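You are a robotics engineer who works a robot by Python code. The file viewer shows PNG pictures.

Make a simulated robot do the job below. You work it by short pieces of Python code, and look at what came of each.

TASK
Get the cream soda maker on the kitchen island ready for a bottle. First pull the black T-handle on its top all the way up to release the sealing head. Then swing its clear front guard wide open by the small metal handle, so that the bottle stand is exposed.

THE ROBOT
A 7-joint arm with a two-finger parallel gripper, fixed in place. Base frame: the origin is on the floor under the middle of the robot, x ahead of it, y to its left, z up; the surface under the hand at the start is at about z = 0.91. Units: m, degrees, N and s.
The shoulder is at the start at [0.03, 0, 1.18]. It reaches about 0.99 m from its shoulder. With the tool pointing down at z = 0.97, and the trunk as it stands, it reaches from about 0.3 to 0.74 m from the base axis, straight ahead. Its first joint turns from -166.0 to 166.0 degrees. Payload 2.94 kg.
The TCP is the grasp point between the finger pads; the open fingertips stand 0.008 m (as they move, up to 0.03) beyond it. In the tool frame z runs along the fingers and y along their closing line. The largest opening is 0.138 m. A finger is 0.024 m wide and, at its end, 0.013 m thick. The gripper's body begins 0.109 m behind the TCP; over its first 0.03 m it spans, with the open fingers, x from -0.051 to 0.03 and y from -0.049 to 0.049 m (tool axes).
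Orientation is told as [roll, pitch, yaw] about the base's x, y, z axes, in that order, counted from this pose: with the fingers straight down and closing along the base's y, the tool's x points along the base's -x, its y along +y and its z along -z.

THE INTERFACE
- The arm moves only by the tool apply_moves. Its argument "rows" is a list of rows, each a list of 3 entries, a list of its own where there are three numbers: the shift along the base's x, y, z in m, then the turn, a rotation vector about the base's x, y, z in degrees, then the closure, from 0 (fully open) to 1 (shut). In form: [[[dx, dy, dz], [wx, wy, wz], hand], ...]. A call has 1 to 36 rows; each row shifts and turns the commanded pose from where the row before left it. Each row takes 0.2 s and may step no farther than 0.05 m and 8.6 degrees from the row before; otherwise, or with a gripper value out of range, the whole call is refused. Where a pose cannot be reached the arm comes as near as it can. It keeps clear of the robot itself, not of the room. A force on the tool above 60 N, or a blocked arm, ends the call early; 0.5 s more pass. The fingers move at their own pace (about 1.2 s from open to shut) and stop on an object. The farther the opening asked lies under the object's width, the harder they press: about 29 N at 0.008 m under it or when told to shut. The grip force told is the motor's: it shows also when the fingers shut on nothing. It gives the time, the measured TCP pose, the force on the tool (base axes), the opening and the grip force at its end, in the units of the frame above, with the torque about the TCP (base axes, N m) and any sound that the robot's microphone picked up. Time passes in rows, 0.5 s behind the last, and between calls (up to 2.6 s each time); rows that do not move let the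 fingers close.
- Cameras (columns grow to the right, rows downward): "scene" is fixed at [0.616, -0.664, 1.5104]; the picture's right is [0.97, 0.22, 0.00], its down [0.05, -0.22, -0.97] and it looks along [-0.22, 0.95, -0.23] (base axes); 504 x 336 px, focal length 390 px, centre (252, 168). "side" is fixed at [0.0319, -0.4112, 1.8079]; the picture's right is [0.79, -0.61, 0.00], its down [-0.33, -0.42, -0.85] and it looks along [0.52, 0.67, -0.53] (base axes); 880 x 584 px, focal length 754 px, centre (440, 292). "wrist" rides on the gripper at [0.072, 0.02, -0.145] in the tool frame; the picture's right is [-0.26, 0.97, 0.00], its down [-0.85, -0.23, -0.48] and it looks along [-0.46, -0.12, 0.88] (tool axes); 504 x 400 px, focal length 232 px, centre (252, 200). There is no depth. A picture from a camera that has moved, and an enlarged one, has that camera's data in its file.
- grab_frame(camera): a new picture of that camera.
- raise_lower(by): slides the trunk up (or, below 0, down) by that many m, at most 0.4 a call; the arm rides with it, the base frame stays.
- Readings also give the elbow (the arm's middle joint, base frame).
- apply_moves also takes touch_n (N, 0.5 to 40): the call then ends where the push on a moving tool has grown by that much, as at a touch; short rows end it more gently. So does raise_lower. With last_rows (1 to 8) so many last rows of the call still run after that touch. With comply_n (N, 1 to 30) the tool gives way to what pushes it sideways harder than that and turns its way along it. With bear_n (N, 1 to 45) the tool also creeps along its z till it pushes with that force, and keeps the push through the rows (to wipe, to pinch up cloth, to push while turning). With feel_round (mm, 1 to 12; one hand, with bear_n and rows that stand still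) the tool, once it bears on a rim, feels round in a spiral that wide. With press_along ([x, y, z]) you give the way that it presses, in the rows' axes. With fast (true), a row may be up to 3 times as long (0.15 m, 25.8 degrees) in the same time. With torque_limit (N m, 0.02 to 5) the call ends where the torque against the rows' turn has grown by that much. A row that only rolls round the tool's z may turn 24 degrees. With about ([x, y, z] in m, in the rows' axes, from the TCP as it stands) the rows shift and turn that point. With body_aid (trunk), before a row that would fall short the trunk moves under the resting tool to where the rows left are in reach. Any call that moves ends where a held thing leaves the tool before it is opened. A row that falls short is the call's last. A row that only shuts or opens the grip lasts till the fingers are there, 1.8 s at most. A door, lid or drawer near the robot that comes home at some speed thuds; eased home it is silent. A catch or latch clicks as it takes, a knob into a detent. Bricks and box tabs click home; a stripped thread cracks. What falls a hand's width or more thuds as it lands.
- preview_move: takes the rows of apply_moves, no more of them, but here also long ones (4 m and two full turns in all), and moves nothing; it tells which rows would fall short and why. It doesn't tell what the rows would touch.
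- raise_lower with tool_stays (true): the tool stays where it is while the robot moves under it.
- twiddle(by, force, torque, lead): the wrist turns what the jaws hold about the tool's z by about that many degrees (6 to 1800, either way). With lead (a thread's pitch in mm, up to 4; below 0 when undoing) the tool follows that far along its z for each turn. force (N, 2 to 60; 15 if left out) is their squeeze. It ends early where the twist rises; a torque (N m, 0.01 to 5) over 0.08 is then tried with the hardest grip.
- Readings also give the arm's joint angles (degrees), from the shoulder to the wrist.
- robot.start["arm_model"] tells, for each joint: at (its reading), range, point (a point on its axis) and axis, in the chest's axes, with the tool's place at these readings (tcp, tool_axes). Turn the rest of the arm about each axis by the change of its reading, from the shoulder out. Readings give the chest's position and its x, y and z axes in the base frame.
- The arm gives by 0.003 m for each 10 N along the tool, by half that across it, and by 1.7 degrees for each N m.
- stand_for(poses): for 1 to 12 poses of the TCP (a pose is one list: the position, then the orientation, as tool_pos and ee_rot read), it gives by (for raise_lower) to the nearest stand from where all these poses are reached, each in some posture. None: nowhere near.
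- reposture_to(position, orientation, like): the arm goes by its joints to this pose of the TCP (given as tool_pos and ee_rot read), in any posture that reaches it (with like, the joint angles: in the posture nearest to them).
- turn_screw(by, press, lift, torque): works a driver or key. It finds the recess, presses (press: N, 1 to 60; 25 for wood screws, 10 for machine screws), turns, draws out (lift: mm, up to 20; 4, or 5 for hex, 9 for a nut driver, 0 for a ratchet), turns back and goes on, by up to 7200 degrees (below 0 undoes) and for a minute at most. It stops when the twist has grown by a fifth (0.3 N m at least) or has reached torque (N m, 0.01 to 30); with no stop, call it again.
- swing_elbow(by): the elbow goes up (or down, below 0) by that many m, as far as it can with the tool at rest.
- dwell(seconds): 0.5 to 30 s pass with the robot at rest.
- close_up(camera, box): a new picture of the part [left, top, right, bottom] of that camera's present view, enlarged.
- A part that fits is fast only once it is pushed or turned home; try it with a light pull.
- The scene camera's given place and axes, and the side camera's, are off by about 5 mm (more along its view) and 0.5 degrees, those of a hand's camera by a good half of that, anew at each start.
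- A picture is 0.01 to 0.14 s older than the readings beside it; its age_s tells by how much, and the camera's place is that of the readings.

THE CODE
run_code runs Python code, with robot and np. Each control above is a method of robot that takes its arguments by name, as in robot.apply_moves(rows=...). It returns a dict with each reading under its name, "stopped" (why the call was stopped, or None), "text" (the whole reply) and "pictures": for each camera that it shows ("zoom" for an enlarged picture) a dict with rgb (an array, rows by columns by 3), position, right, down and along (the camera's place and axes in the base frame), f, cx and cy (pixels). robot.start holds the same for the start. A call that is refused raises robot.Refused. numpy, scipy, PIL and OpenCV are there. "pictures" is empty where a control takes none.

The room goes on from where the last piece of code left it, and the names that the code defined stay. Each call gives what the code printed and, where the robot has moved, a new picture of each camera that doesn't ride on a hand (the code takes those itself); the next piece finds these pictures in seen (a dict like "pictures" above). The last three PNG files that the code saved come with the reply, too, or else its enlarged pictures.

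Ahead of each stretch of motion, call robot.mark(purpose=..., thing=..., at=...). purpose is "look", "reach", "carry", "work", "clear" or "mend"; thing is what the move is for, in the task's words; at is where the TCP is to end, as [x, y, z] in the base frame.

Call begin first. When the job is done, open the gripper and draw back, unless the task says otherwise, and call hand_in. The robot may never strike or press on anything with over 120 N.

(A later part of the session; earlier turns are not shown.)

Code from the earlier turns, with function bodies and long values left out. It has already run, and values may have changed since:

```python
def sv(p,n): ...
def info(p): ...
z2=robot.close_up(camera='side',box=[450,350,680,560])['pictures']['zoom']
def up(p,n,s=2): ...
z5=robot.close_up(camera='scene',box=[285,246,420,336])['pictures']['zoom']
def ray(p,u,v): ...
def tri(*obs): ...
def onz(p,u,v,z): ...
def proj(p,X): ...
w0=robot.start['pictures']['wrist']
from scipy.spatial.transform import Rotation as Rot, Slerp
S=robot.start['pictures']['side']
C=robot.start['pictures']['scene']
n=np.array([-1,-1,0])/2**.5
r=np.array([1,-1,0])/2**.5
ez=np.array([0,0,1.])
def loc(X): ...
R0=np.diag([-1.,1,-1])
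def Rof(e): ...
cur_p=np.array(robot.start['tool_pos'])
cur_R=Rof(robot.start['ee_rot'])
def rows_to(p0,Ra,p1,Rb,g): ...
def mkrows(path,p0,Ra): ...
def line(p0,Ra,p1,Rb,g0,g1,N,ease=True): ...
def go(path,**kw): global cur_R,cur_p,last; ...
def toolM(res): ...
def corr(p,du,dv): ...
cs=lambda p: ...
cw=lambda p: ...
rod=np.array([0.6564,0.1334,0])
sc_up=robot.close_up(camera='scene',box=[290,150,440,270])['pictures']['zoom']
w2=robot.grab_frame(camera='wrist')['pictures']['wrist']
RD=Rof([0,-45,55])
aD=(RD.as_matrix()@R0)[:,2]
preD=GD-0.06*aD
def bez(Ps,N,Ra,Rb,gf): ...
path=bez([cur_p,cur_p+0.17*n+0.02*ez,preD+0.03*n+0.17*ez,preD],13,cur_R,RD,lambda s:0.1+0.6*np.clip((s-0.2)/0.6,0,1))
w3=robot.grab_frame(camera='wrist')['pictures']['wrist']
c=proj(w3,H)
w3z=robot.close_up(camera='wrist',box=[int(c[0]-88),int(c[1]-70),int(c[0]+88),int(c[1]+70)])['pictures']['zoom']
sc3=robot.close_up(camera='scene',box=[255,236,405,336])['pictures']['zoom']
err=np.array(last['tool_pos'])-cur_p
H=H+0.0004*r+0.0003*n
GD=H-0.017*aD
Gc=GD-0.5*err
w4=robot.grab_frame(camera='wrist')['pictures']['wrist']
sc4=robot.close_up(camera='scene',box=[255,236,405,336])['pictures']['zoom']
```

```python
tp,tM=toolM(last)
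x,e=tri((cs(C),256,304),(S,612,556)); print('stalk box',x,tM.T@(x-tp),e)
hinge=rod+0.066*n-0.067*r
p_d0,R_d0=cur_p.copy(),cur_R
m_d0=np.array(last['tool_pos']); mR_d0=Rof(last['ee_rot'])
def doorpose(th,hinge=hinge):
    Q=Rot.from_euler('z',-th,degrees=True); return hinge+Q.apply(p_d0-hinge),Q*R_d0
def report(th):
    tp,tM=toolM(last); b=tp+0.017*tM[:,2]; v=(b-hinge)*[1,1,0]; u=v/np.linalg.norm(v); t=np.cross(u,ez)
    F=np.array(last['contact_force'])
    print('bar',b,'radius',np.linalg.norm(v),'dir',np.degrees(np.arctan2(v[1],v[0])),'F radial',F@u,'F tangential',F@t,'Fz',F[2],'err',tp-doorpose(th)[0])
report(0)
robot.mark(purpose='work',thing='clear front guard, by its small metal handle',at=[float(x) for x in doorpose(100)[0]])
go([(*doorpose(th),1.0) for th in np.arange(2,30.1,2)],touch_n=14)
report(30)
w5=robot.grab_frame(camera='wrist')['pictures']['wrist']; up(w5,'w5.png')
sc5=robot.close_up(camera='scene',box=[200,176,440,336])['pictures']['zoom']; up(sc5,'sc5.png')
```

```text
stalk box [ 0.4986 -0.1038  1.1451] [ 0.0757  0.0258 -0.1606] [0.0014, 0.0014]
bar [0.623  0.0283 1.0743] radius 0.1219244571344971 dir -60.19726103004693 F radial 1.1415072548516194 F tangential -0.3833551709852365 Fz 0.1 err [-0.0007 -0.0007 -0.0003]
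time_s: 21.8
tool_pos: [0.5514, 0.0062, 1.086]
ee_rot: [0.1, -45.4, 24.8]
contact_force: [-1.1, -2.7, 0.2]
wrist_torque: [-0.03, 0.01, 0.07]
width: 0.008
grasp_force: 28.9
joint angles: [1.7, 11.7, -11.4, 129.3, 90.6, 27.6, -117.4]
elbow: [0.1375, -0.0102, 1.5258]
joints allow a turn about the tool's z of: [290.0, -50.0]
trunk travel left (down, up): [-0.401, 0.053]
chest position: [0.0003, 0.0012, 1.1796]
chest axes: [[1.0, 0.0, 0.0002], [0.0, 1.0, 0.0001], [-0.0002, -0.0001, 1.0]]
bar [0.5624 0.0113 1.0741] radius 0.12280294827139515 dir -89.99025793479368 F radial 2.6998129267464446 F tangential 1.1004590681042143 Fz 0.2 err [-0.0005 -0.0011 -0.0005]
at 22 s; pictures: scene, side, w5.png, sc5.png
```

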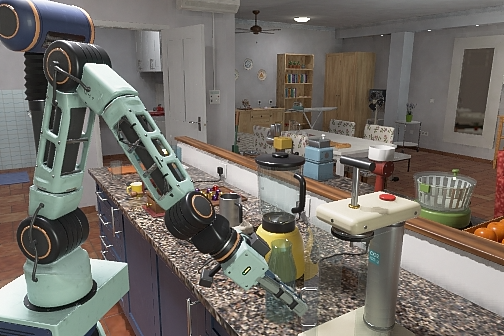

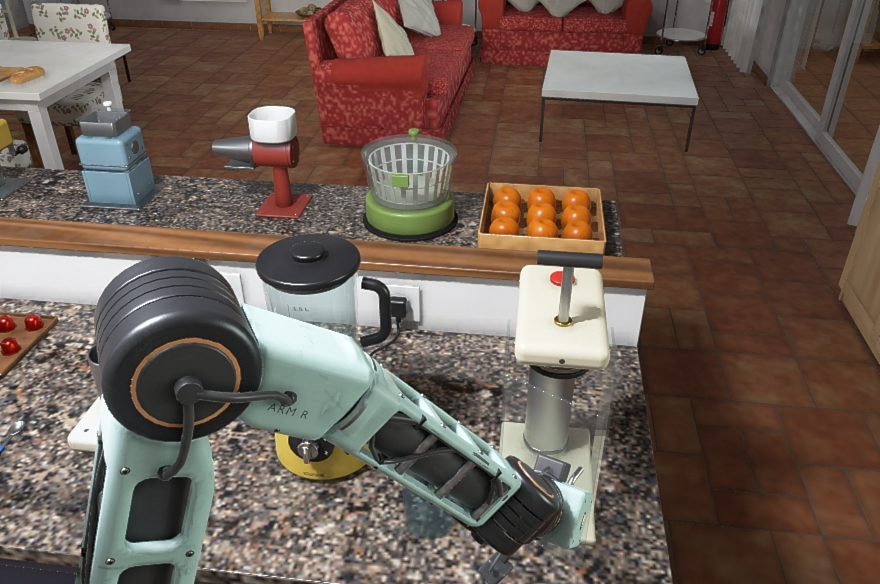

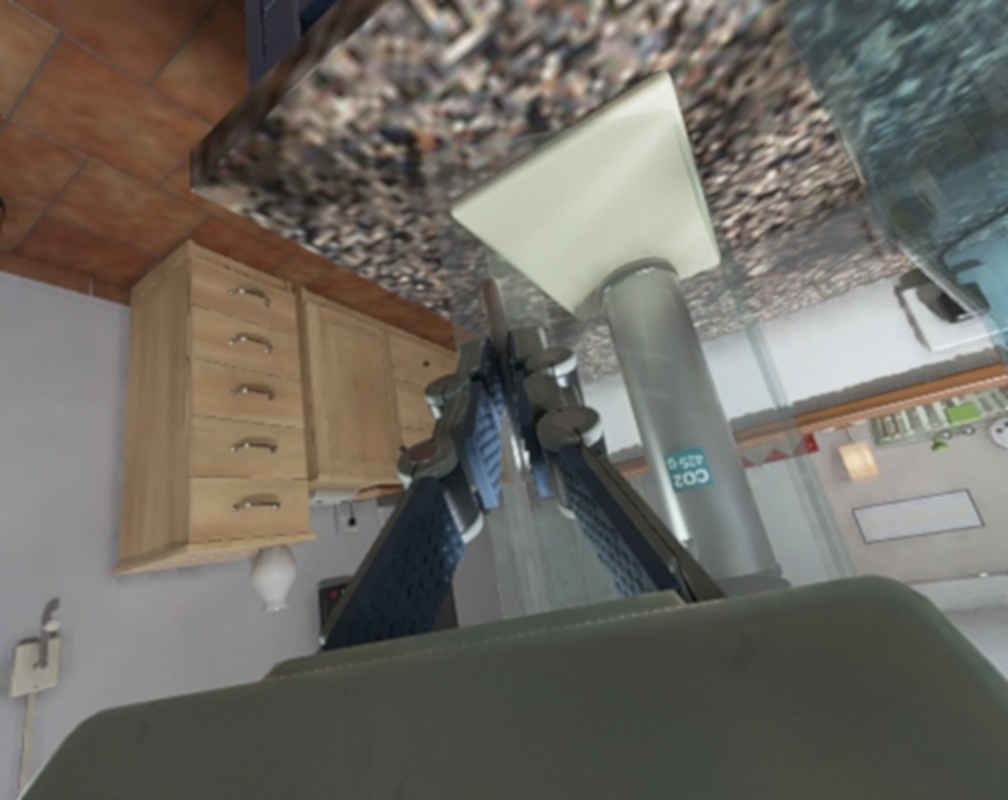

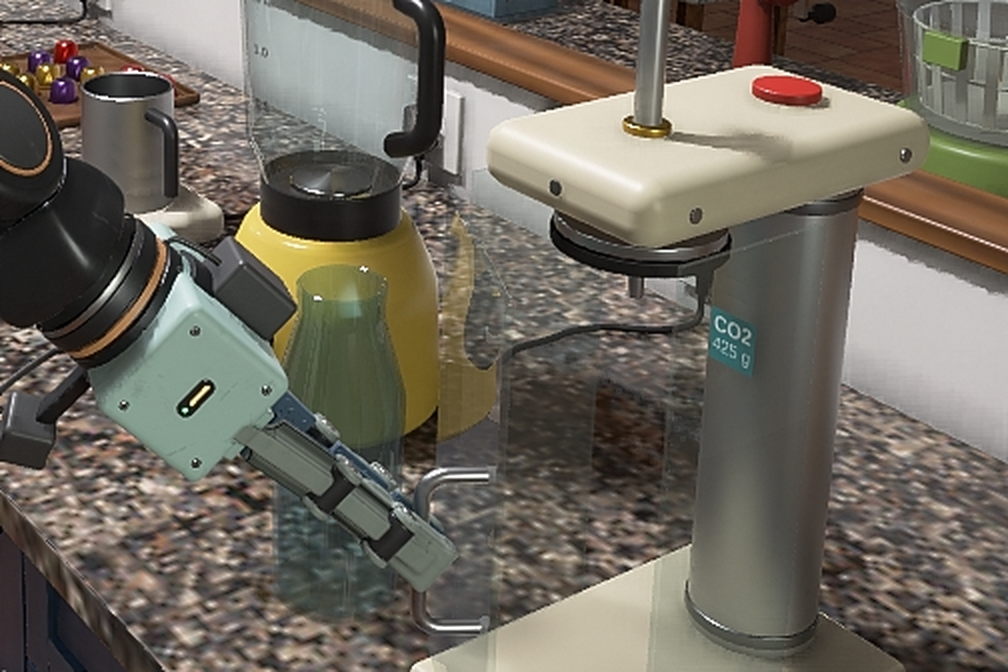

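```python
AM=robot.start['arm_model']
q_at=np.array(AM['at']);pts=np.array(AM['point']);axs=np.array(AM['axis']);axs/=np.linalg.norm(axs,axis=1)[:,None];rng=np.array(AM['range'])
tcp0=np.array(AM['tcp']);M0=np.array(AM['tool_axes']).T
def fk(q,ch):
    R=np.eye(3);t=np.zeros(3);Ps=[];As=[]
    for i in range(7):
        Ps.append(R@pts[i]+t+ch);As.append(R@axs[i])
        Q=Rot.from_rotvec(axs[i]*np.radians(q[i]-q_at[i])).as_matrix()
        t=t+R@(pts[i]-Q@pts[i]);R=R@Q
    return R@tcp0+t+ch,R@M0,np.array(Ps),np.array(As)
def ik(q,p,M,ch):
    q=np.array(q,float)
    for it in range(150):
        x,Mx,Ps,As=fk(q,ch)
        e=np.r_[p-x,Rot.from_matrix(M@Mx.T).as_rotvec()]
        if np.linalg.norm(e)<1e-5:break
        J=np.vstack([np.cross(As,x-Ps).T,As.T])
        dq=J.T@np.linalg.solve(J@J.T+1e-5*np.eye(6),e)
        lock=((q>=rng[:,1])&(dq>0))|((q<=rng[:,0])&(dq<0))
        if lock.any():
            J[:,lock]=0;dq=J.T@np.linalg.solve(J@J.T+1e-5*np.eye(6),e)
        q=np.clip(q+np.degrees(dq)*min(1,0.05/np.abs(dq).max()),rng[:,0],rng[:,1])
    return q,np.linalg.norm(e),Ps
ch=np.array(last['chest position'])
np.set_printoptions(precision=3,suppress=True,linewidth=160)
q=[6.2, 29.8, -13.1, 101.0, 65.9, 55.7, -114.6]
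for th in range(0,31,2):
    p,R=doorpose(th);q,e,Ps=ik(q,p,R.as_matrix()@R0,ch)
print('check',q.round(1),last['joint angles'])
for dz in (0,-0.08,-0.14):
    q=last['joint angles'];print('trunk',dz)
    for s in np.linspace(0,1,10):
        p,R=doorpose(30);q,e,Ps=ik(q,p,R.as_matrix()@R0,ch+dz*s*ez)
    for th in range(30,121,2):
        p,R=doorpose(th);q,e,Ps=ik(q,p,R.as_matrix()@R0,ch+dz*ez)
        if th%6==0: print(th,q.round(0),round(e,4),'elbow',Ps[3],'wrist',Ps[5])
print(robot.preview_move(rows=mkrows([(*doorpose(th),1.0) for th in np.arange(32.5,120.1,2.5)],cur_p,cur_R))['text'])
```

```text
check [   0.8   11.7  -12.4  128.7   88.4   27.7 -115.3] [1.7, 11.7, -11.4, 129.3, 90.6, 27.6, -117.4]
trunk 0
30 [   2.   12.  -11.  129.   88.   28. -115.] 0.0 elbow [ 0.135 -0.009  1.525] wrist [ 0.378 -0.074  1.279]
36 [  -0.    8.  -10.  133.   97.   21. -118.] 0.0 elbow [ 0.116 -0.005  1.531] wrist [ 0.357 -0.053  1.279]
42 [  -3.    6.  -10.  137.  112.   15. -126.] 0.0 elbow [ 0.099 -0.001  1.535] wrist [ 0.338 -0.031  1.279]
48 [ -10.    3.  -12.  140.  138.   10. -145.] 0.0 elbow [0.084 0.003 1.537] wrist [ 0.322 -0.007  1.279]
54 [ -77.    5.  -75.  142.  164.    8. -160.] 0.0 elbow [0.071 0.03  1.538] wrist [0.309 0.019 1.279]
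60 [ -96.   13.  -91.  143.  164.    7. -148.] 0.0 elbow [0.056 0.082 1.531] wrist [0.298 0.046 1.279]
66 [-102.   20.  -94.  143.  164.    4. -137.] 0.0 elbow [0.039 0.125 1.519] wrist [0.291 0.074 1.279]
72 [-105.   26.  -93.  143.  164.   -1. -126.] 0.0 elbow [0.022 0.158 1.505] wrist [0.286 0.103 1.279]
78 [-108.   30.  -92.  141.  164.   -7. -117.] 0.0 elbow [0.009 0.181 1.492] wrist [0.284 0.132 1.279]
84 [-109.   33.  -89.  138.  164.  -14. -108.] 0.0 elbow [0.001 0.197 1.482] wrist [0.285 0.161 1.279]
90 [-108.   35.  -85.  135.  164.  -21. -100.] 0.0 elbow [-0.002  0.208  1.475] wrist [0.29  0.19  1.279]
96 [-107.   36.  -81.  131.  164.  -29.  -94.] 0.0 elbow [0.002 0.215 1.47 ] wrist [0.297 0.218 1.279]
102 [-104.   36.  -76.  126.  164.  -36.  -87.] 0.0 elbow [0.011 0.221 1.466] wrist [0.307 0.246 1.279]
108 [-100.   36.  -71.  121.  164.  -44.  -81.] 0.0 elbow [0.024 0.226 1.463] wrist [0.32  0.272 1.279]
114 [-95.  37. -65. 116. 164. -51. -76.] 0.0 elbow [0.042 0.229 1.46 ] wrist [0.336 0.296 1.279]
120 [-89.  37. -58. 110. 164. -58. -71.] 0.0 elbow [0.063 0.232 1.456] wrist [0.354 0.319 1.279]
trunk -0.08
30 [ -1.   3. -14. 123.  62.  30. -86.] 0.0 elbow [ 0.082 -0.006  1.457] wrist [ 0.378 -0.074  1.279]
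36 [ -3.  -1. -12. 127.  59.  23. -78.] 0.0 elbow [ 0.059 -0.005  1.46 ] wrist [ 0.357 -0.053  1.279]
42 [ -4.  -4.  -9. 131.  52.  16. -65.] 0.0 elbow [ 0.039 -0.004  1.461] wrist [ 0.338 -0.031  1.279]
48 [  2.  -7.   0. 134.  35.  10. -41.] 0.0 elbow [0.022 0.001 1.461] wrist [ 0.322 -0.007  1.279]
54 [ 21. -10.  22. 136.  16.   9. -13.] 0.0 elbow [0.007 0.024 1.46 ] wrist [0.309 0.019 1.279]
60 [ 39. -14.  43. 137.   8.  10.   5.] 0.0 elbow [-0.006  0.061  1.454] wrist [0.298 0.046 1.279]
66 [ 50. -21.  55. 137.   8.  12.  14.] 0.0 elbow [-0.019  0.103  1.443] wrist [0.291 0.074 1.279]
72 [ 55. -27.  63. 136.  11.  16.  22.] 0.0 elbow [-0.031  0.144  1.426] wrist [0.286 0.103 1.279]
78 [ 59. -34.  68. 135.  13.  21.  28.] 0.0 elbow [-0.04   0.181  1.405] wrist [0.284 0.132 1.279]
84 [ 62. -40.  72. 132.  16.  27.  34.] 0.0 elbow [-0.047  0.214  1.381] wrist [0.285 0.161 1.279]
90 [ 64. -46.  74. 129.  18.  34.  40.] 0.0 elbow [-0.049  0.243  1.357] wrist [0.29  0.19  1.279]
96 [ 67. -51.  77. 125.  19.  41.  46.] 0.0 elbow [-0.047  0.266  1.334] wrist [0.297 0.218 1.279]
102 [ 69. -55.  78. 121.  20.  48.  52.] 0.0 elbow [-0.04   0.285  1.312] wrist [0.307 0.246 1.279]
108 [ 72. -58.  80. 116.  21.  55.  57.] 0.0 elbow [-0.03   0.3    1.294] wrist [0.32  0.272 1.279]
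114 [ 76. -61.  81. 110.  21.  62.  62.] 0.0 elbow [-0.015  0.313  1.277] wrist [0.336 0.296 1.279]
120 [ 79. -64.  83. 105.  22.  69.  67.] 0.0 elbow [0.003 0.322 1.264] wrist [0.354 0.319 1.279]
trunk -0.14
30 [ -2.  -1. -14. 117.  47.  35. -69.] 0.0 elbow [ 0.055 -0.006  1.4  ] wrist [ 0.378 -0.074  1.279]
36 [ -2.  -5. -11. 121.  41.  29. -58.] 0.0 elbow [ 0.031 -0.005  1.401] wrist [ 0.357 -0.053  1.279]
42 [ -1.  -9.  -6. 124.  31.  24. -43.] 0.0 elbow [ 0.01  -0.003  1.401] wrist [ 0.338 -0.031  1.279]
48 [  5. -12.   3. 127.  19.  21. -24.] 0.0 elbow [-0.008  0.006  1.399] wrist [ 0.322 -0.007  1.279]
54 [ 14. -14.  15. 129.   9.  20.  -6.] 0.0 elbow [-0.022  0.023  1.397] wrist [0.309 0.019 1.279]
60 [ 24. -17.  27. 130.   1.  21.  10.] 0.0 elbow [-0.035  0.047  1.392] wrist [0.298 0.046 1.279]
66 [ 33. -21.  39. 130.  -3.  23.  23.] 0.0 elbow [-0.044  0.074  1.386] wrist [0.291 0.074 1.279]
72 [ 40. -24.  48. 130.  -5.  27.  33.] 0.0 elbow [-0.052  0.103  1.377] wrist [0.286 0.103 1.279]
78 [ 46. -28.  56. 128.  -5.  31.  41.] 0.0 elbow [-0.057  0.131  1.366] wrist [0.284 0.132 1.279]
84 [ 51. -32.  62. 126.  -4.  36.  48.] 0.0 elbow [-0.058  0.157  1.354] wrist [0.285 0.161 1.279]
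90 [ 55. -35.  68. 123.  -2.  41.  54.] 0.0 elbow [-0.056  0.182  1.341] wrist [0.29  0.19  1.279]
96 [ 60. -39.  72. 119.  -1.  47.  59.] 0.0 elbow [-0.051  0.204  1.327] wrist [0.297 0.218 1.279]
102 [ 64. -42.  76. 115.   1.  53.  64.] 0.0 elbow [-0.042  0.226  1.314] wrist [0.307 0.246 1.279]
108 [ 68. -45.  80. 110.   3.  59.  68.] 0.0 elbow [-0.03   0.245  1.3  ] wrist [0.32  0.272 1.279]
114 [ 73. -47.  83. 105.   5.  66.  72.] 0.0 elbow [-0.014  0.262  1.286] wrist [0.336 0.296 1.279]
120 [ 78. -50.  86.  99.   7.  73.  76.] 0.0 elbow [0.005 0.276 1.273] wrist [0.354 0.319 1.279]
every row is in reach
at 22 s; pictures: scene, side
```

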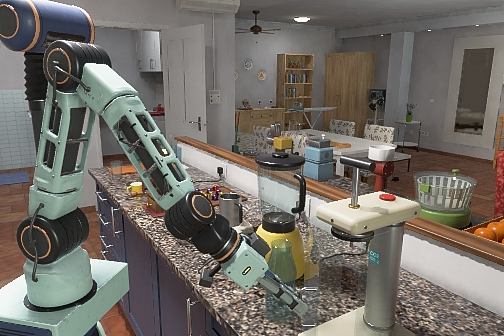

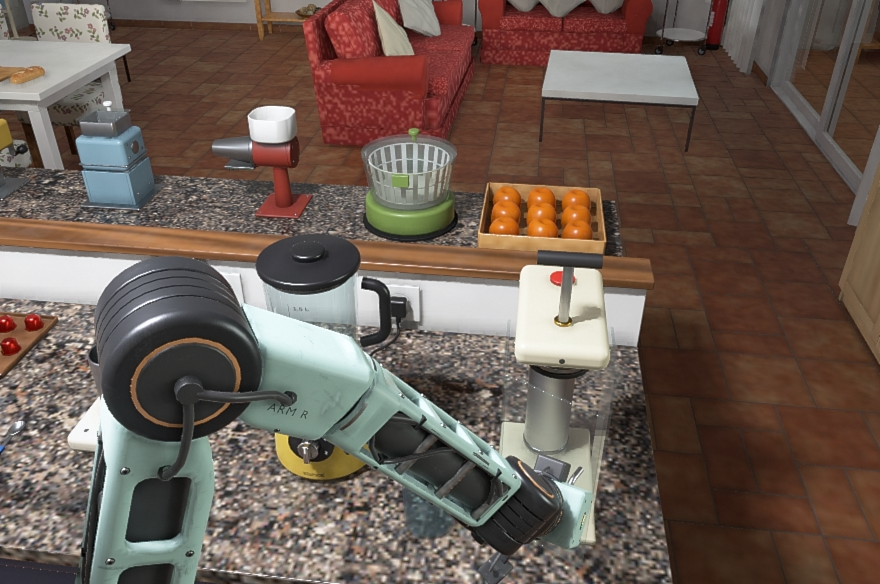

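```python
for uv in ((385,468),(500,240),(640,0)): print('counter edge',onz(w0,uv[0]/2,uv[1]/2,0.91))
print('platform corner',tri((w0,412/2,36/2),(C,128,263)),tri((w0,425/2,55/2),(C,129,290)))
print('platform corner 2',tri((w0,170/2,122/2),(C,70,322)))
print('cabinet handles',tri((w0,497/2,228/2),(C,188,299)))
```

```text
counter edge [ 0.65  -0.113  0.91 ]
counter edge [0.323 0.194 0.91 ]
counter edge [0.112 0.418 0.91 ]
platform corner (array([0.099, 0.168, 1.04 ]), [0.0026, 0.0026]) (array([0.1  , 0.166, 0.964]), [0.0055, 0.0055])
platform corner 2 (array([ 0.11 , -0.087,  1.044]), [0.0075, 0.0075])
cabinet handles (array([0.278, 0.185, 0.957]), [0.0249, 0.0249])
at 22 s; pictures: none, as the robot has not moved
```

```python
np.set_printoptions(precision=4,suppress=True,linewidth=160)
robot.mark(purpose='work',thing='clear front guard, by its small metal handle',at=[float(x) for x in doorpose(100)[0]])
last=robot.raise_lower(by=-0.13,tool_stays=True); print(last['text']); report(30)
sc5=robot.close_up(camera='scene',box=[200,176,440,336])['pictures']['zoom']; up(sc5,'sc5.png')
```

```text
time_s: 24.1
tool_pos: [0.5518, 0.0062, 1.086]
ee_rot: [0.2, -45.3, 24.9]
contact_force: [-0.2, -0.2, 0.1]
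wrist_torque: [-0.03, 0.08, 0.01]
width: 0.008
grasp_force: 29.3
joint angles: [-0.9, -0.8, -13.0, 118.9, 50.2, 33.7, -72.9]
elbow: [0.056, -0.0072, 1.4162]
trunk travel left (down, up): [-0.271, 0.183]
chest position: [0.0003, 0.0006, 1.0516]
chest axes: [[1.0, 0.0, -0.0001], [0.0, 1.0, 0.0], [0.0001, 0.0, 1.0]]
bar [0.5627 0.0113 1.074 ] radius 0.12276627787955646 dir -89.82241832339864 F radial 0.19937916338492429 F tangential 0.20061891537920268 Fz 0.1 err [-0.0001 -0.0011 -0.0005]
at 24 s; pictures: scene, side, sc5.png
```

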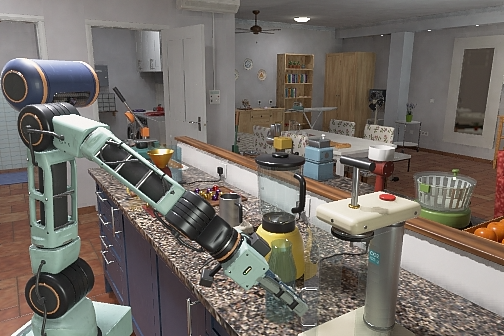

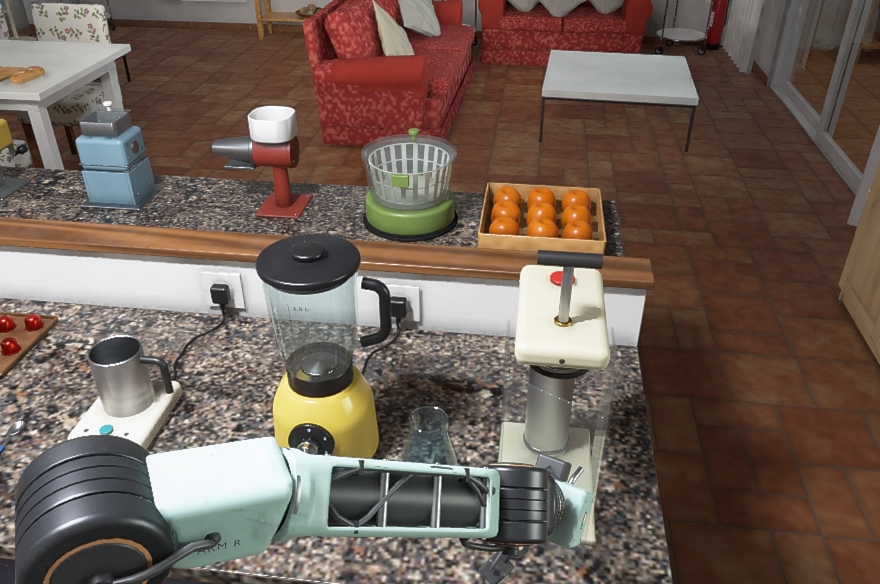

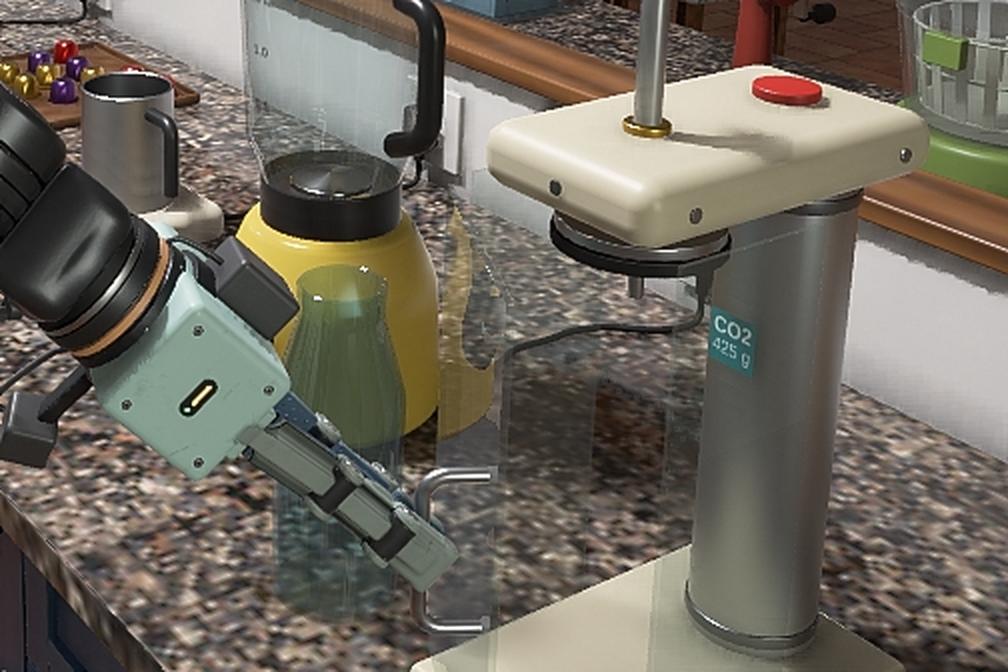

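```python
hinge=rod+0.0675*n-0.068*r
def doorpose(th):
    Q=Rot.from_euler('z',-th,degrees=True); return hinge+Q.apply(p_d0-hinge),Q*R_d0
cur_p,cur_R=doorpose(30)
path=[(*doorpose(th),1.0) for th in np.arange(32,84.1,2)]
pv=robot.preview_move(rows=mkrows(path,cur_p,cur_R))['text']; print(pv)
if 'every row is in reach' in pv:
    go(path,touch_n=10); report(84)
w6=robot.grab_frame(camera='wrist')['pictures']['wrist']; up(w6,'w6.png')
sc6=robot.close_up(camera='scene',box=[200,176,440,336])['pictures']['zoom']; up(sc6,'sc6.png')
sd6=robot.close_up(camera='side',box=[250,240,680,584])['pictures']['zoom']; sv(sd6,'sd6.png')
```

```text
every row is in reach
time_s: 33.1
tool_pos: [0.4508, 0.0662, 1.0854]
ee_rot: [0.1, -45.6, -29.3]
contact_force: [-1.8, -1.3, 0.4]
wrist_torque: [0.02, -0.01, -0.07]
width: 0.008
grasp_force: 29.0
joint angles: [-26.6, -9.6, 5.5, 127.8, -53.1, 50.2, 92.8]
elbow: [0.005, -0.0091, 1.4107]
joints allow a turn about the tool's z of: [10.0, -270.0]
trunk travel left (down, up): [-0.271, 0.183]
chest position: [0.0001, 0.0004, 1.0511]
chest axes: [[1.0, 0.0, 0.0001], [0.0, 1.0, 0.0003], [-0.0001, -0.0003, 1.0]]
bar [0.4614 0.0603 1.0735] radius 0.12342947344216063 dir -143.46935204929832 F radial 2.2201979247313046 F tangential 0.02685470198695501 Fz 0.4 err [-0.0016  0.0002 -0.0011]
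at 33 s; pictures: scene, side, w6.png, sc6.png, sd6.png
```

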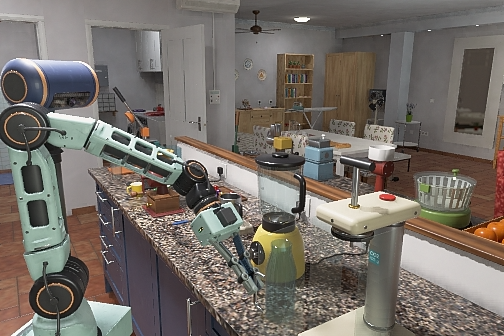

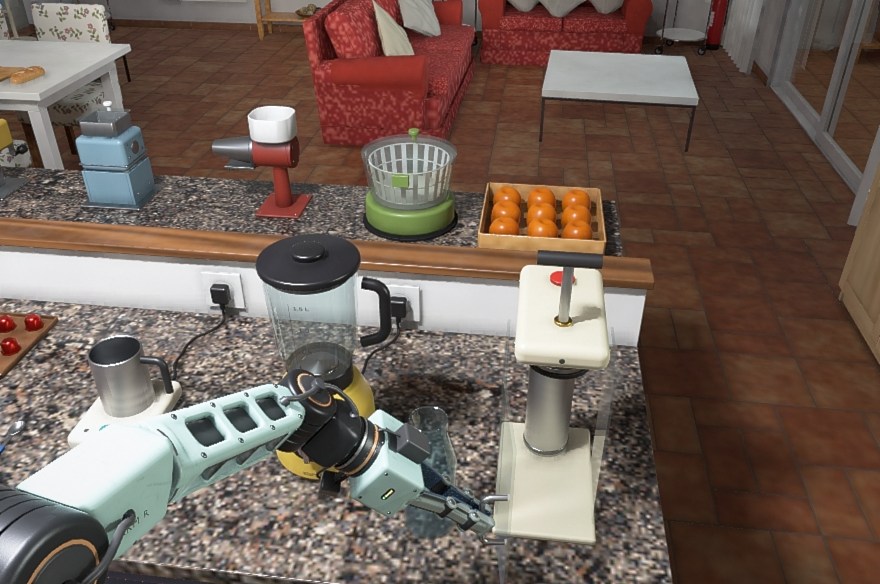

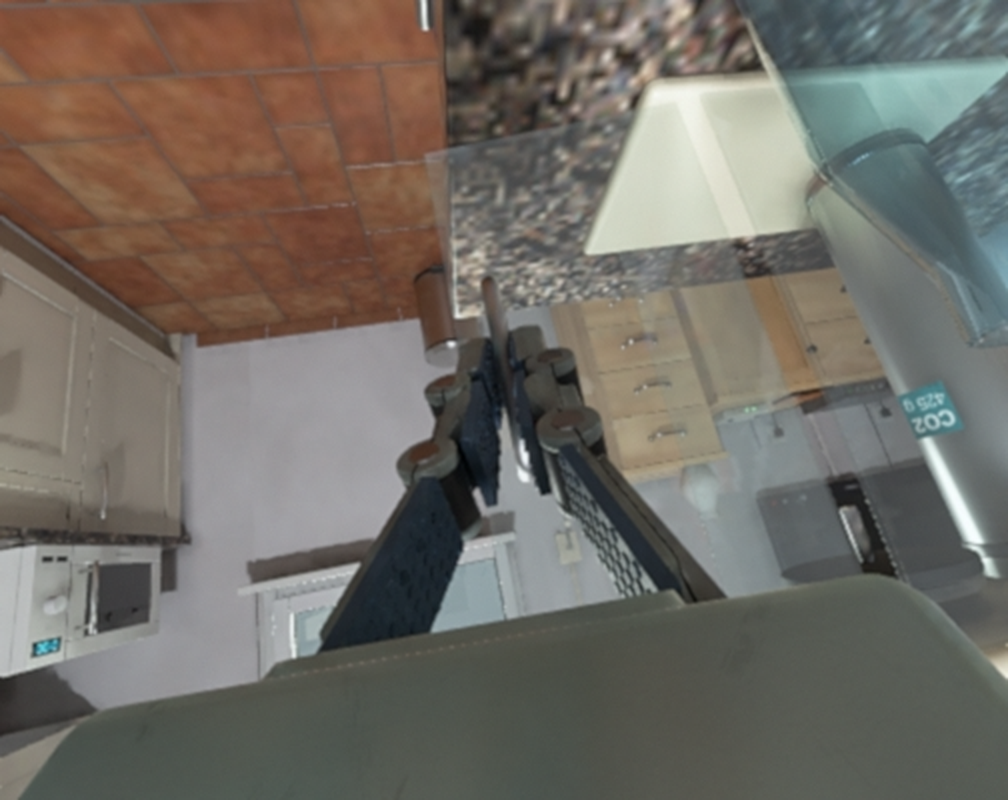

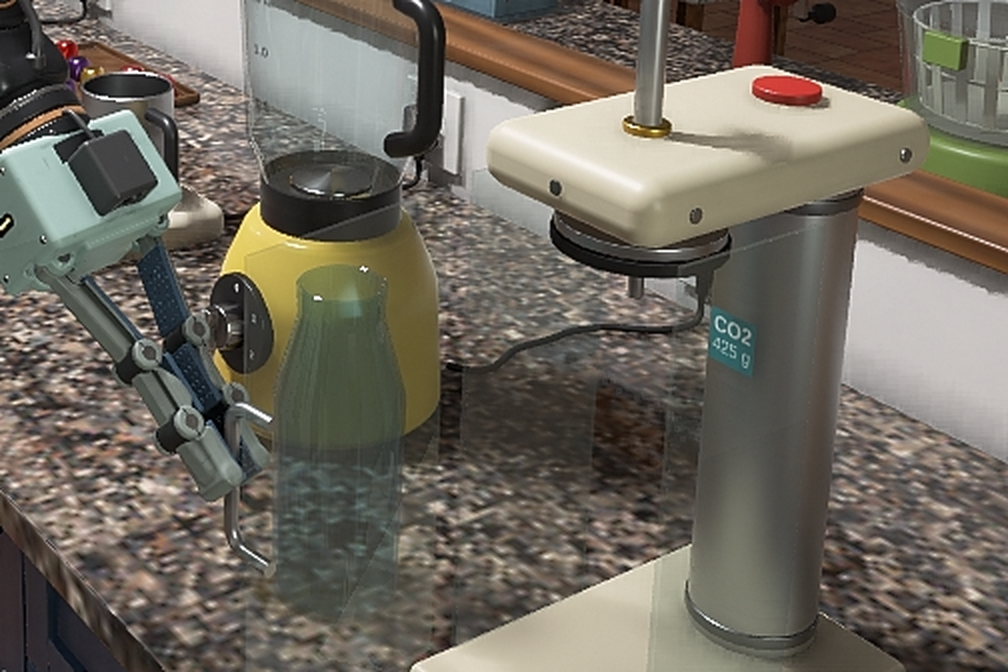

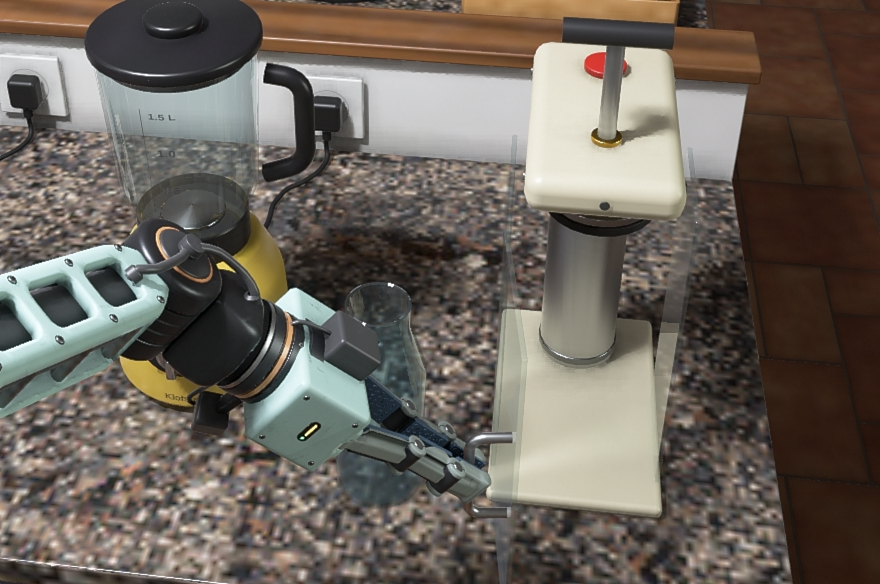

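```python
path=[(*doorpose(th),1.0) for th in np.arange(85.5,112.6,1.5)]
pv=robot.preview_move(rows=mkrows(path,cur_p,cur_R))['text']; print(pv)
if 'every row is in reach' in pv:
    go(path,touch_n=5); report(55-last['ee_rot'][2])
w6=robot.grab_frame(camera='wrist')['pictures']['wrist']; up(w6,'w6.png')
sc6=robot.close_up(camera='scene',box=[200,176,440,336])['pictures']['zoom']; up(sc6,'sc6.png')
sd6=robot.close_up(camera='side',box=[250,240,680,584])['pictures']['zoom']; sv(sd6,'sd6.png')
```

```text
every row is in reach
time_s: 36.1
tool_pos: [0.434, 0.0995, 1.0851]
ee_rot: [-0.2, -45.4, -45.9]
contact_force: [-2.8, -0.9, 0.1]
wrist_torque: [0.04, 0.01, 0.02]
width: 0.008
grasp_force: 28.5
joint angles: [-35.2, 0.4, 6.2, 117.5, -49.6, 69.3, 109.0]
elbow: [0.0576, 0.0246, 1.4104]
joints allow a turn about the tool's z of: [60.0, -280.0]
trunk travel left (down, up): [-0.271, 0.183]
chest position: [-0.0017, -0.0005, 1.0504]
chest axes: [[1.0, 0.0, 0.0004], [0.0, 1.0, 0.0], [-0.0004, 0.0, 1.0]]
stopped in row 13: the force on the tool changed by as much as was asked; the commanded pose now lies on the row's line, as far along as the tool got
bar [0.4424 0.0908 1.0732] radius 0.1257798948698204 dir -160.01548356695528 F radial 2.938987608576863 F tangential 0.1111388169437167 Fz 0.1 err [-0.0034 -0.0009 -0.0014]
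at 36 s; pictures: scene, side, w6.png, sc6.png, sd6.png
```

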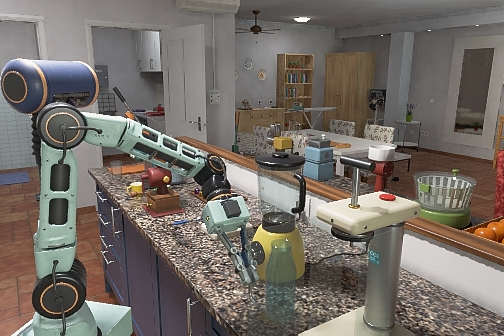

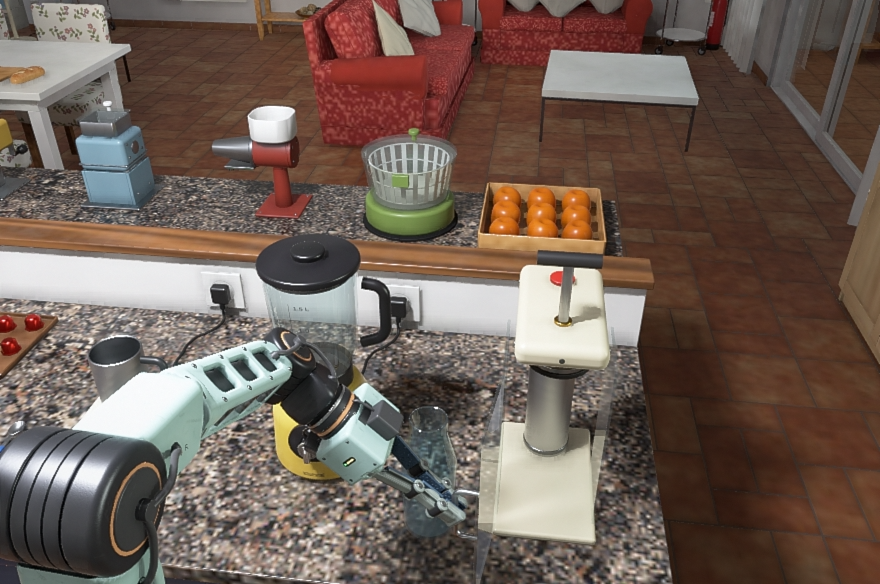

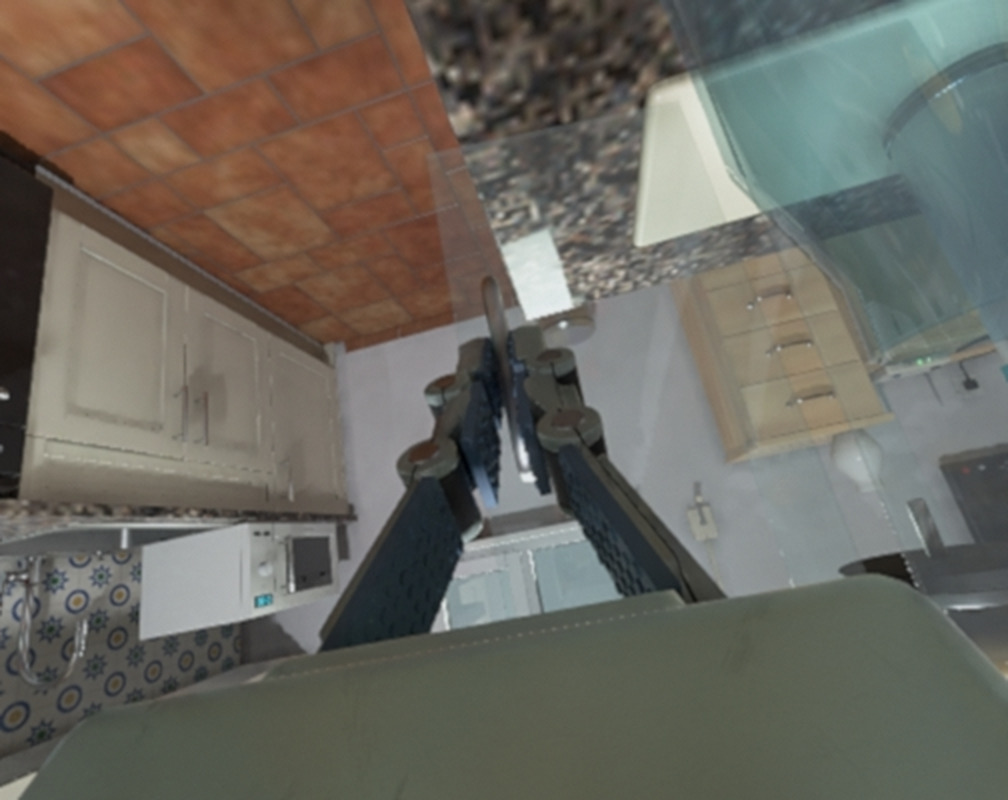

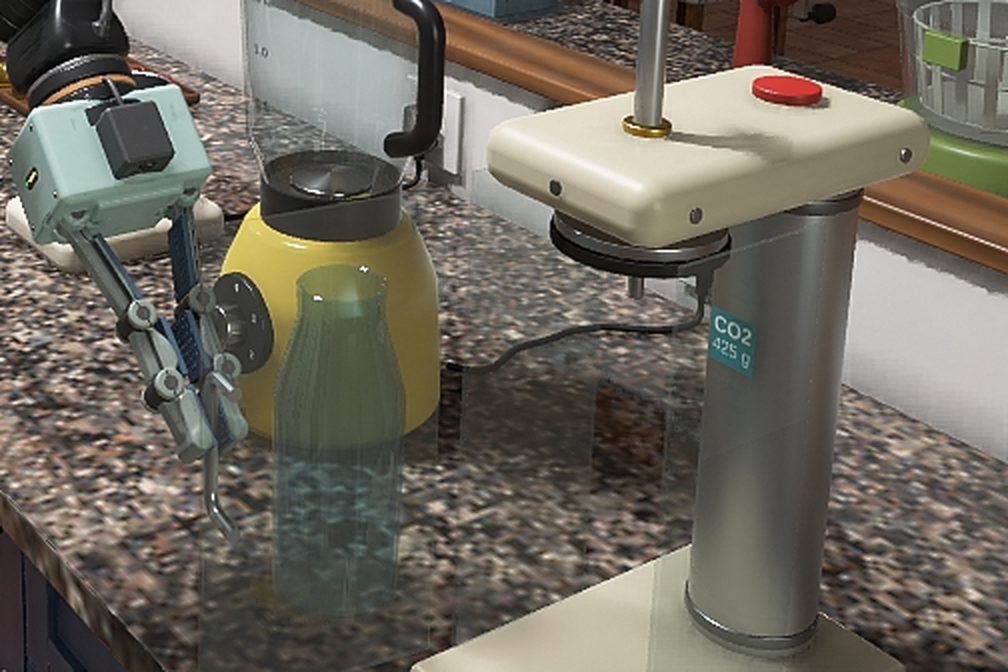

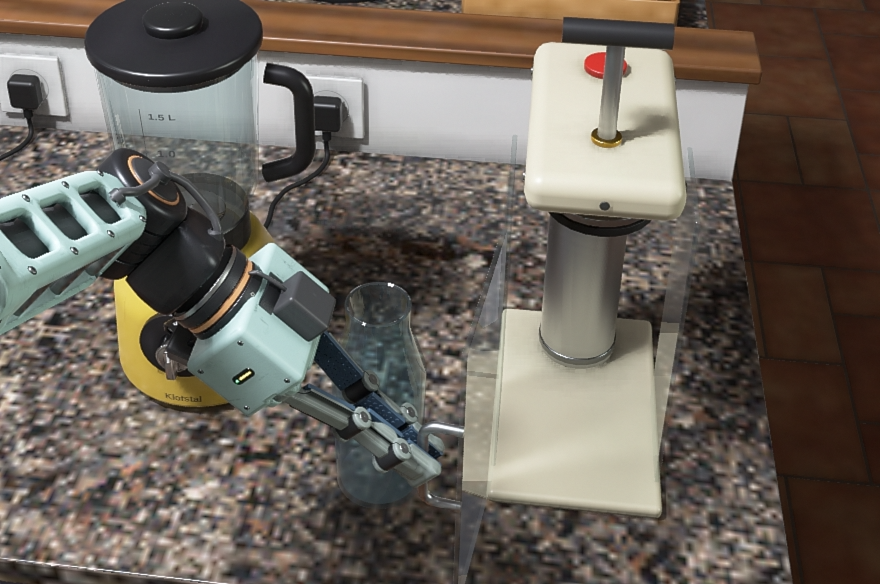

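```python
B=np.array([[0.623,0.0283],[0.5627,0.0113],[0.4614,0.0603],[0.4424,0.0908]])
A=np.c_[2*B,np.ones(len(B))];s=np.linalg.lstsq(A,(B**2).sum(1),rcond=None)[0];c=s[:2];print('fit',c,np.linalg.norm(B-c,axis=1),'was',hinge, loc([*c,0]))
print(np.degrees(np.arctan2(*(B-c).T[::-1])))
a1=robot.close_up(camera='scene',box=[210,250,315,320])['pictures']['zoom']; up(a1,'a1.png')
a2=robot.close_up(camera='side',box=[400,350,600,584])['pictures']['zoom']; up(a2,'a2.png')
tp,tM=toolM(last); b=tp+0.017*tM[:,2]
for dz in (-0.03,0.03): print(2*proj(cs(a1),b+dz*ez),2*proj(a2,b+dz*ez))
```

```text
fit [0.5606 0.1388] [0.1269 0.1275 0.1265 0.1275] was [0.5606 0.1338 0.    ] [ 0.0639 -0.0716  0.    ]
[ -60.5331  -89.0429 -141.6382 -157.896 ]
[370.9089 419.644 ] [656.6068 895.2411]
[370.8487 181.072 ] [659.2402 729.5209]
at 36 s; pictures: a1.png, a2.png
```

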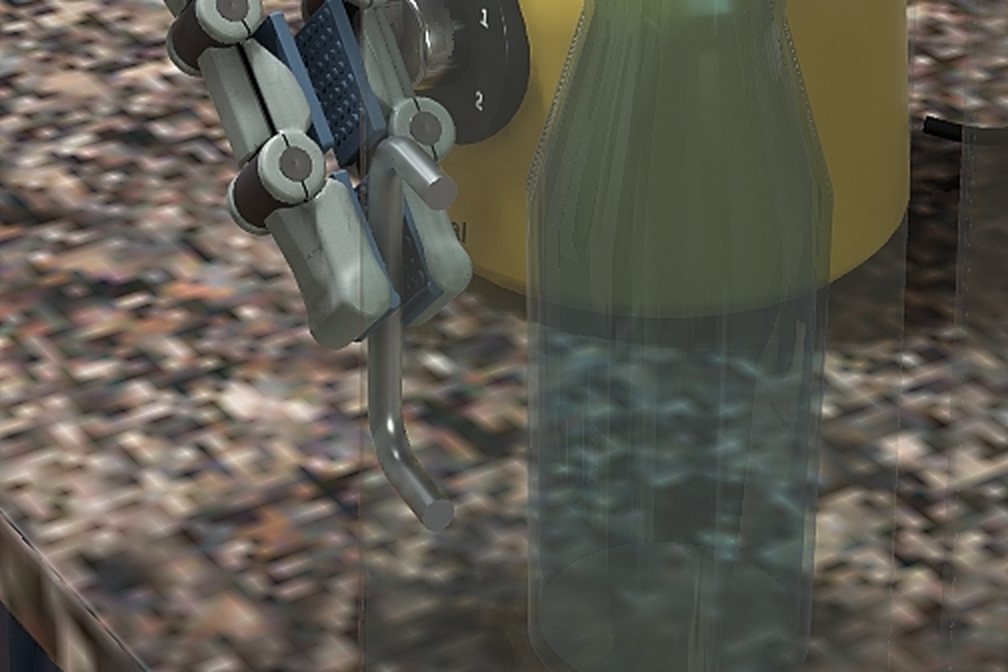

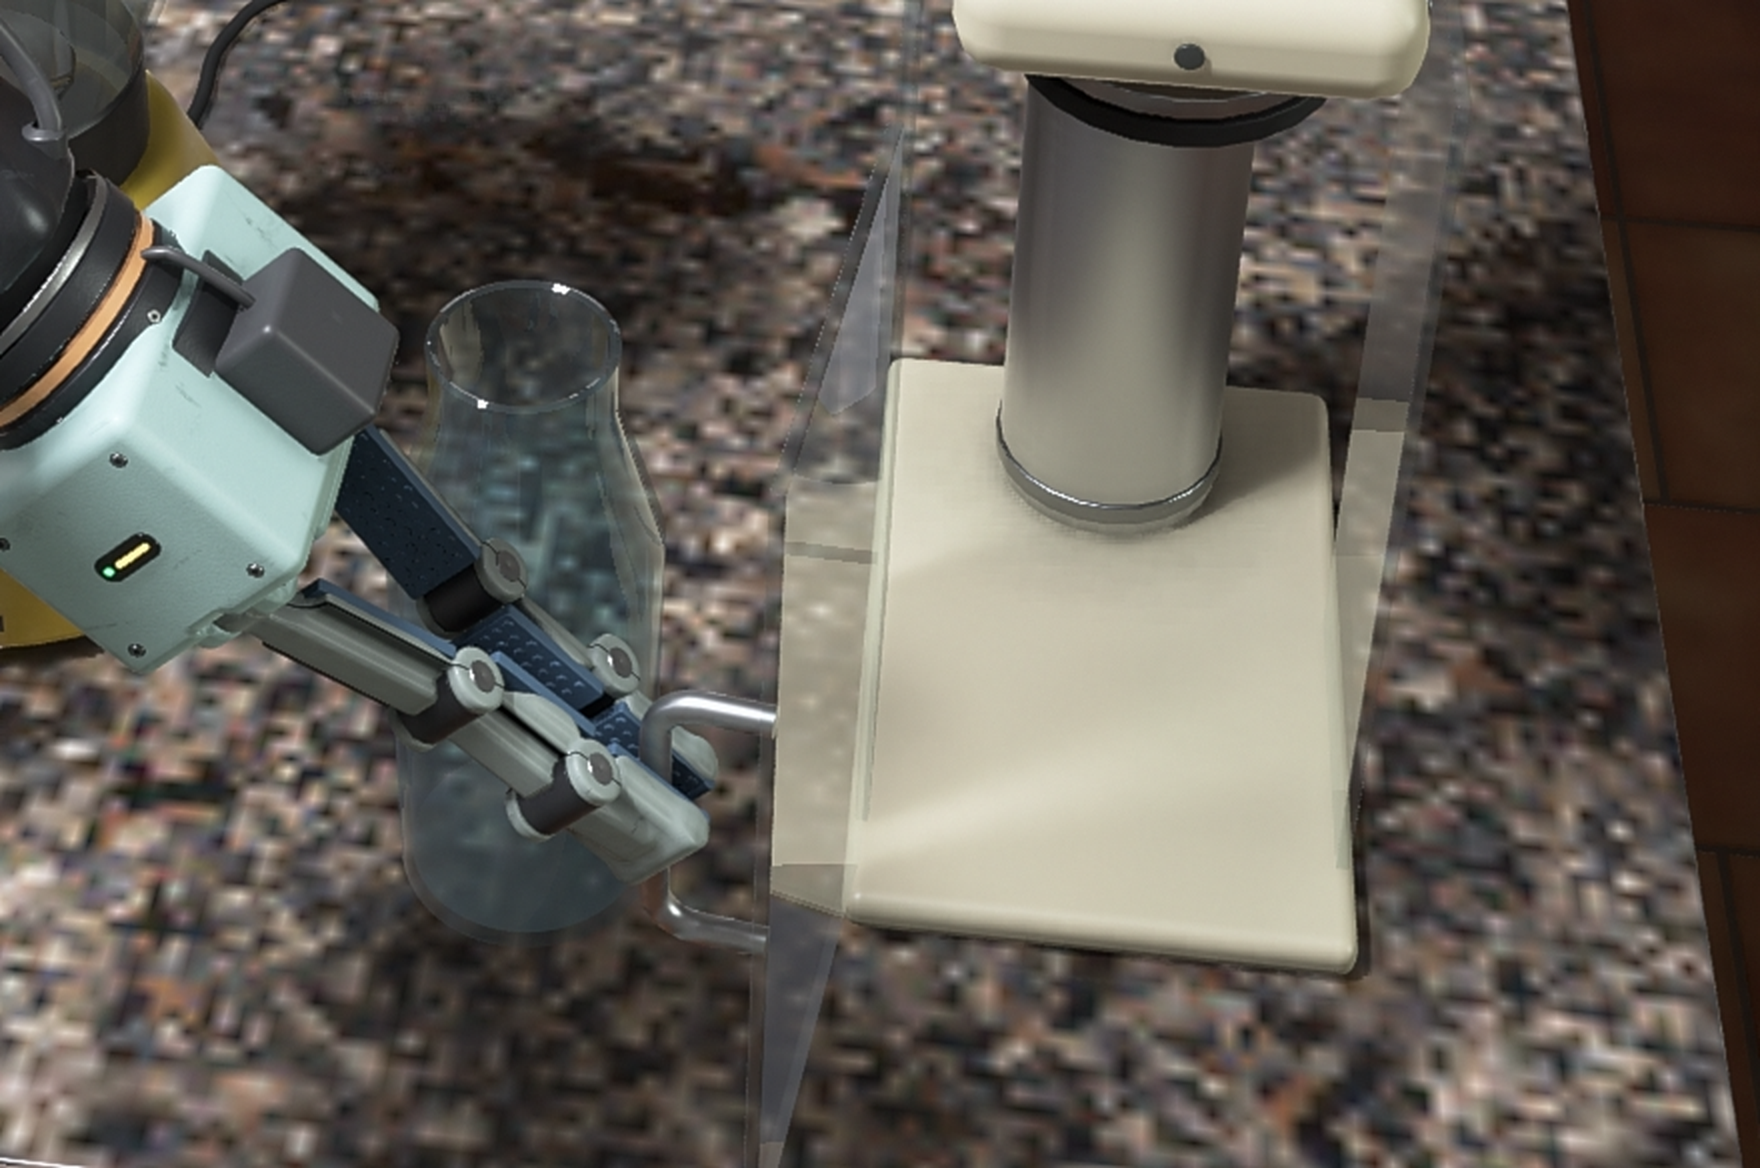

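```python
def door_angle(x):
    v=x-hinge; x0,_=tri((z2,497,364),(cs(z5),424/2,550/2)); v0=x0-hinge
    return np.degrees(np.arctan2(v0[1],v0[0])-np.arctan2(v[1],v[0])),np.linalg.norm(v[:2]),np.linalg.norm(v0[:2])
x,e=tri((cs(a1),438/2,516/2),(a2,770/2,940/2)); print(x,e,door_angle(x))
cur_p,cur_R=doorpose(100.5)
path=[(*doorpose(th),1.0) for th in np.arange(101.5,112.6,1.0)]
go(path,touch_n=8); report(55-last['ee_rot'][2])
a3=robot.close_up(camera='scene',box=[210,250,315,320])['pictures']['zoom']; up(a3,'a3.png')
a4=robot.close_up(camera='side',box=[400,350,600,584])['pictures']['zoom']; up(a4,'a4.png')
```

```text
[0.4622 0.0691 1.0337] [0.0009, 0.0009] (np.float64(102.4731701310058), np.float64(0.11777036388512274), np.float64(0.11461434613788021))
time_s: 38.9
tool_pos: [0.4313, 0.1252, 1.0854]
ee_rot: [-0.4, -45.6, -59.1]
contact_force: [-6.7, -1.4, -0.5]
wrist_torque: [0.06, 0.01, -0.18]
width: 0.008
grasp_force: 28.6
joint angles: [-37.3, 9.4, 7.4, 107.0, -45.6, 81.5, 118.4]
elbow: [0.1002, 0.059, 1.3988]
joints allow a turn about the tool's z of: [50.0, -290.0]
trunk travel left (down, up): [-0.271, 0.183]
chest position: [-0.0021, -0.0007, 1.0504]
chest axes: [[1.0, 0.0, 0.0009], [0.0, 1.0, 0.0003], [-0.0009, -0.0003, 1.0]]
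bar [0.4374 0.1147 1.0735] radius 0.12461412906349467 dir -171.2129632305532 F radial 6.835229037228631 F tangential -0.3600611179044122 Fz -0.5 err [-0.0017 -0.0042 -0.0011]
at 39 s; pictures: scene, side, a3.png, a4.png
```

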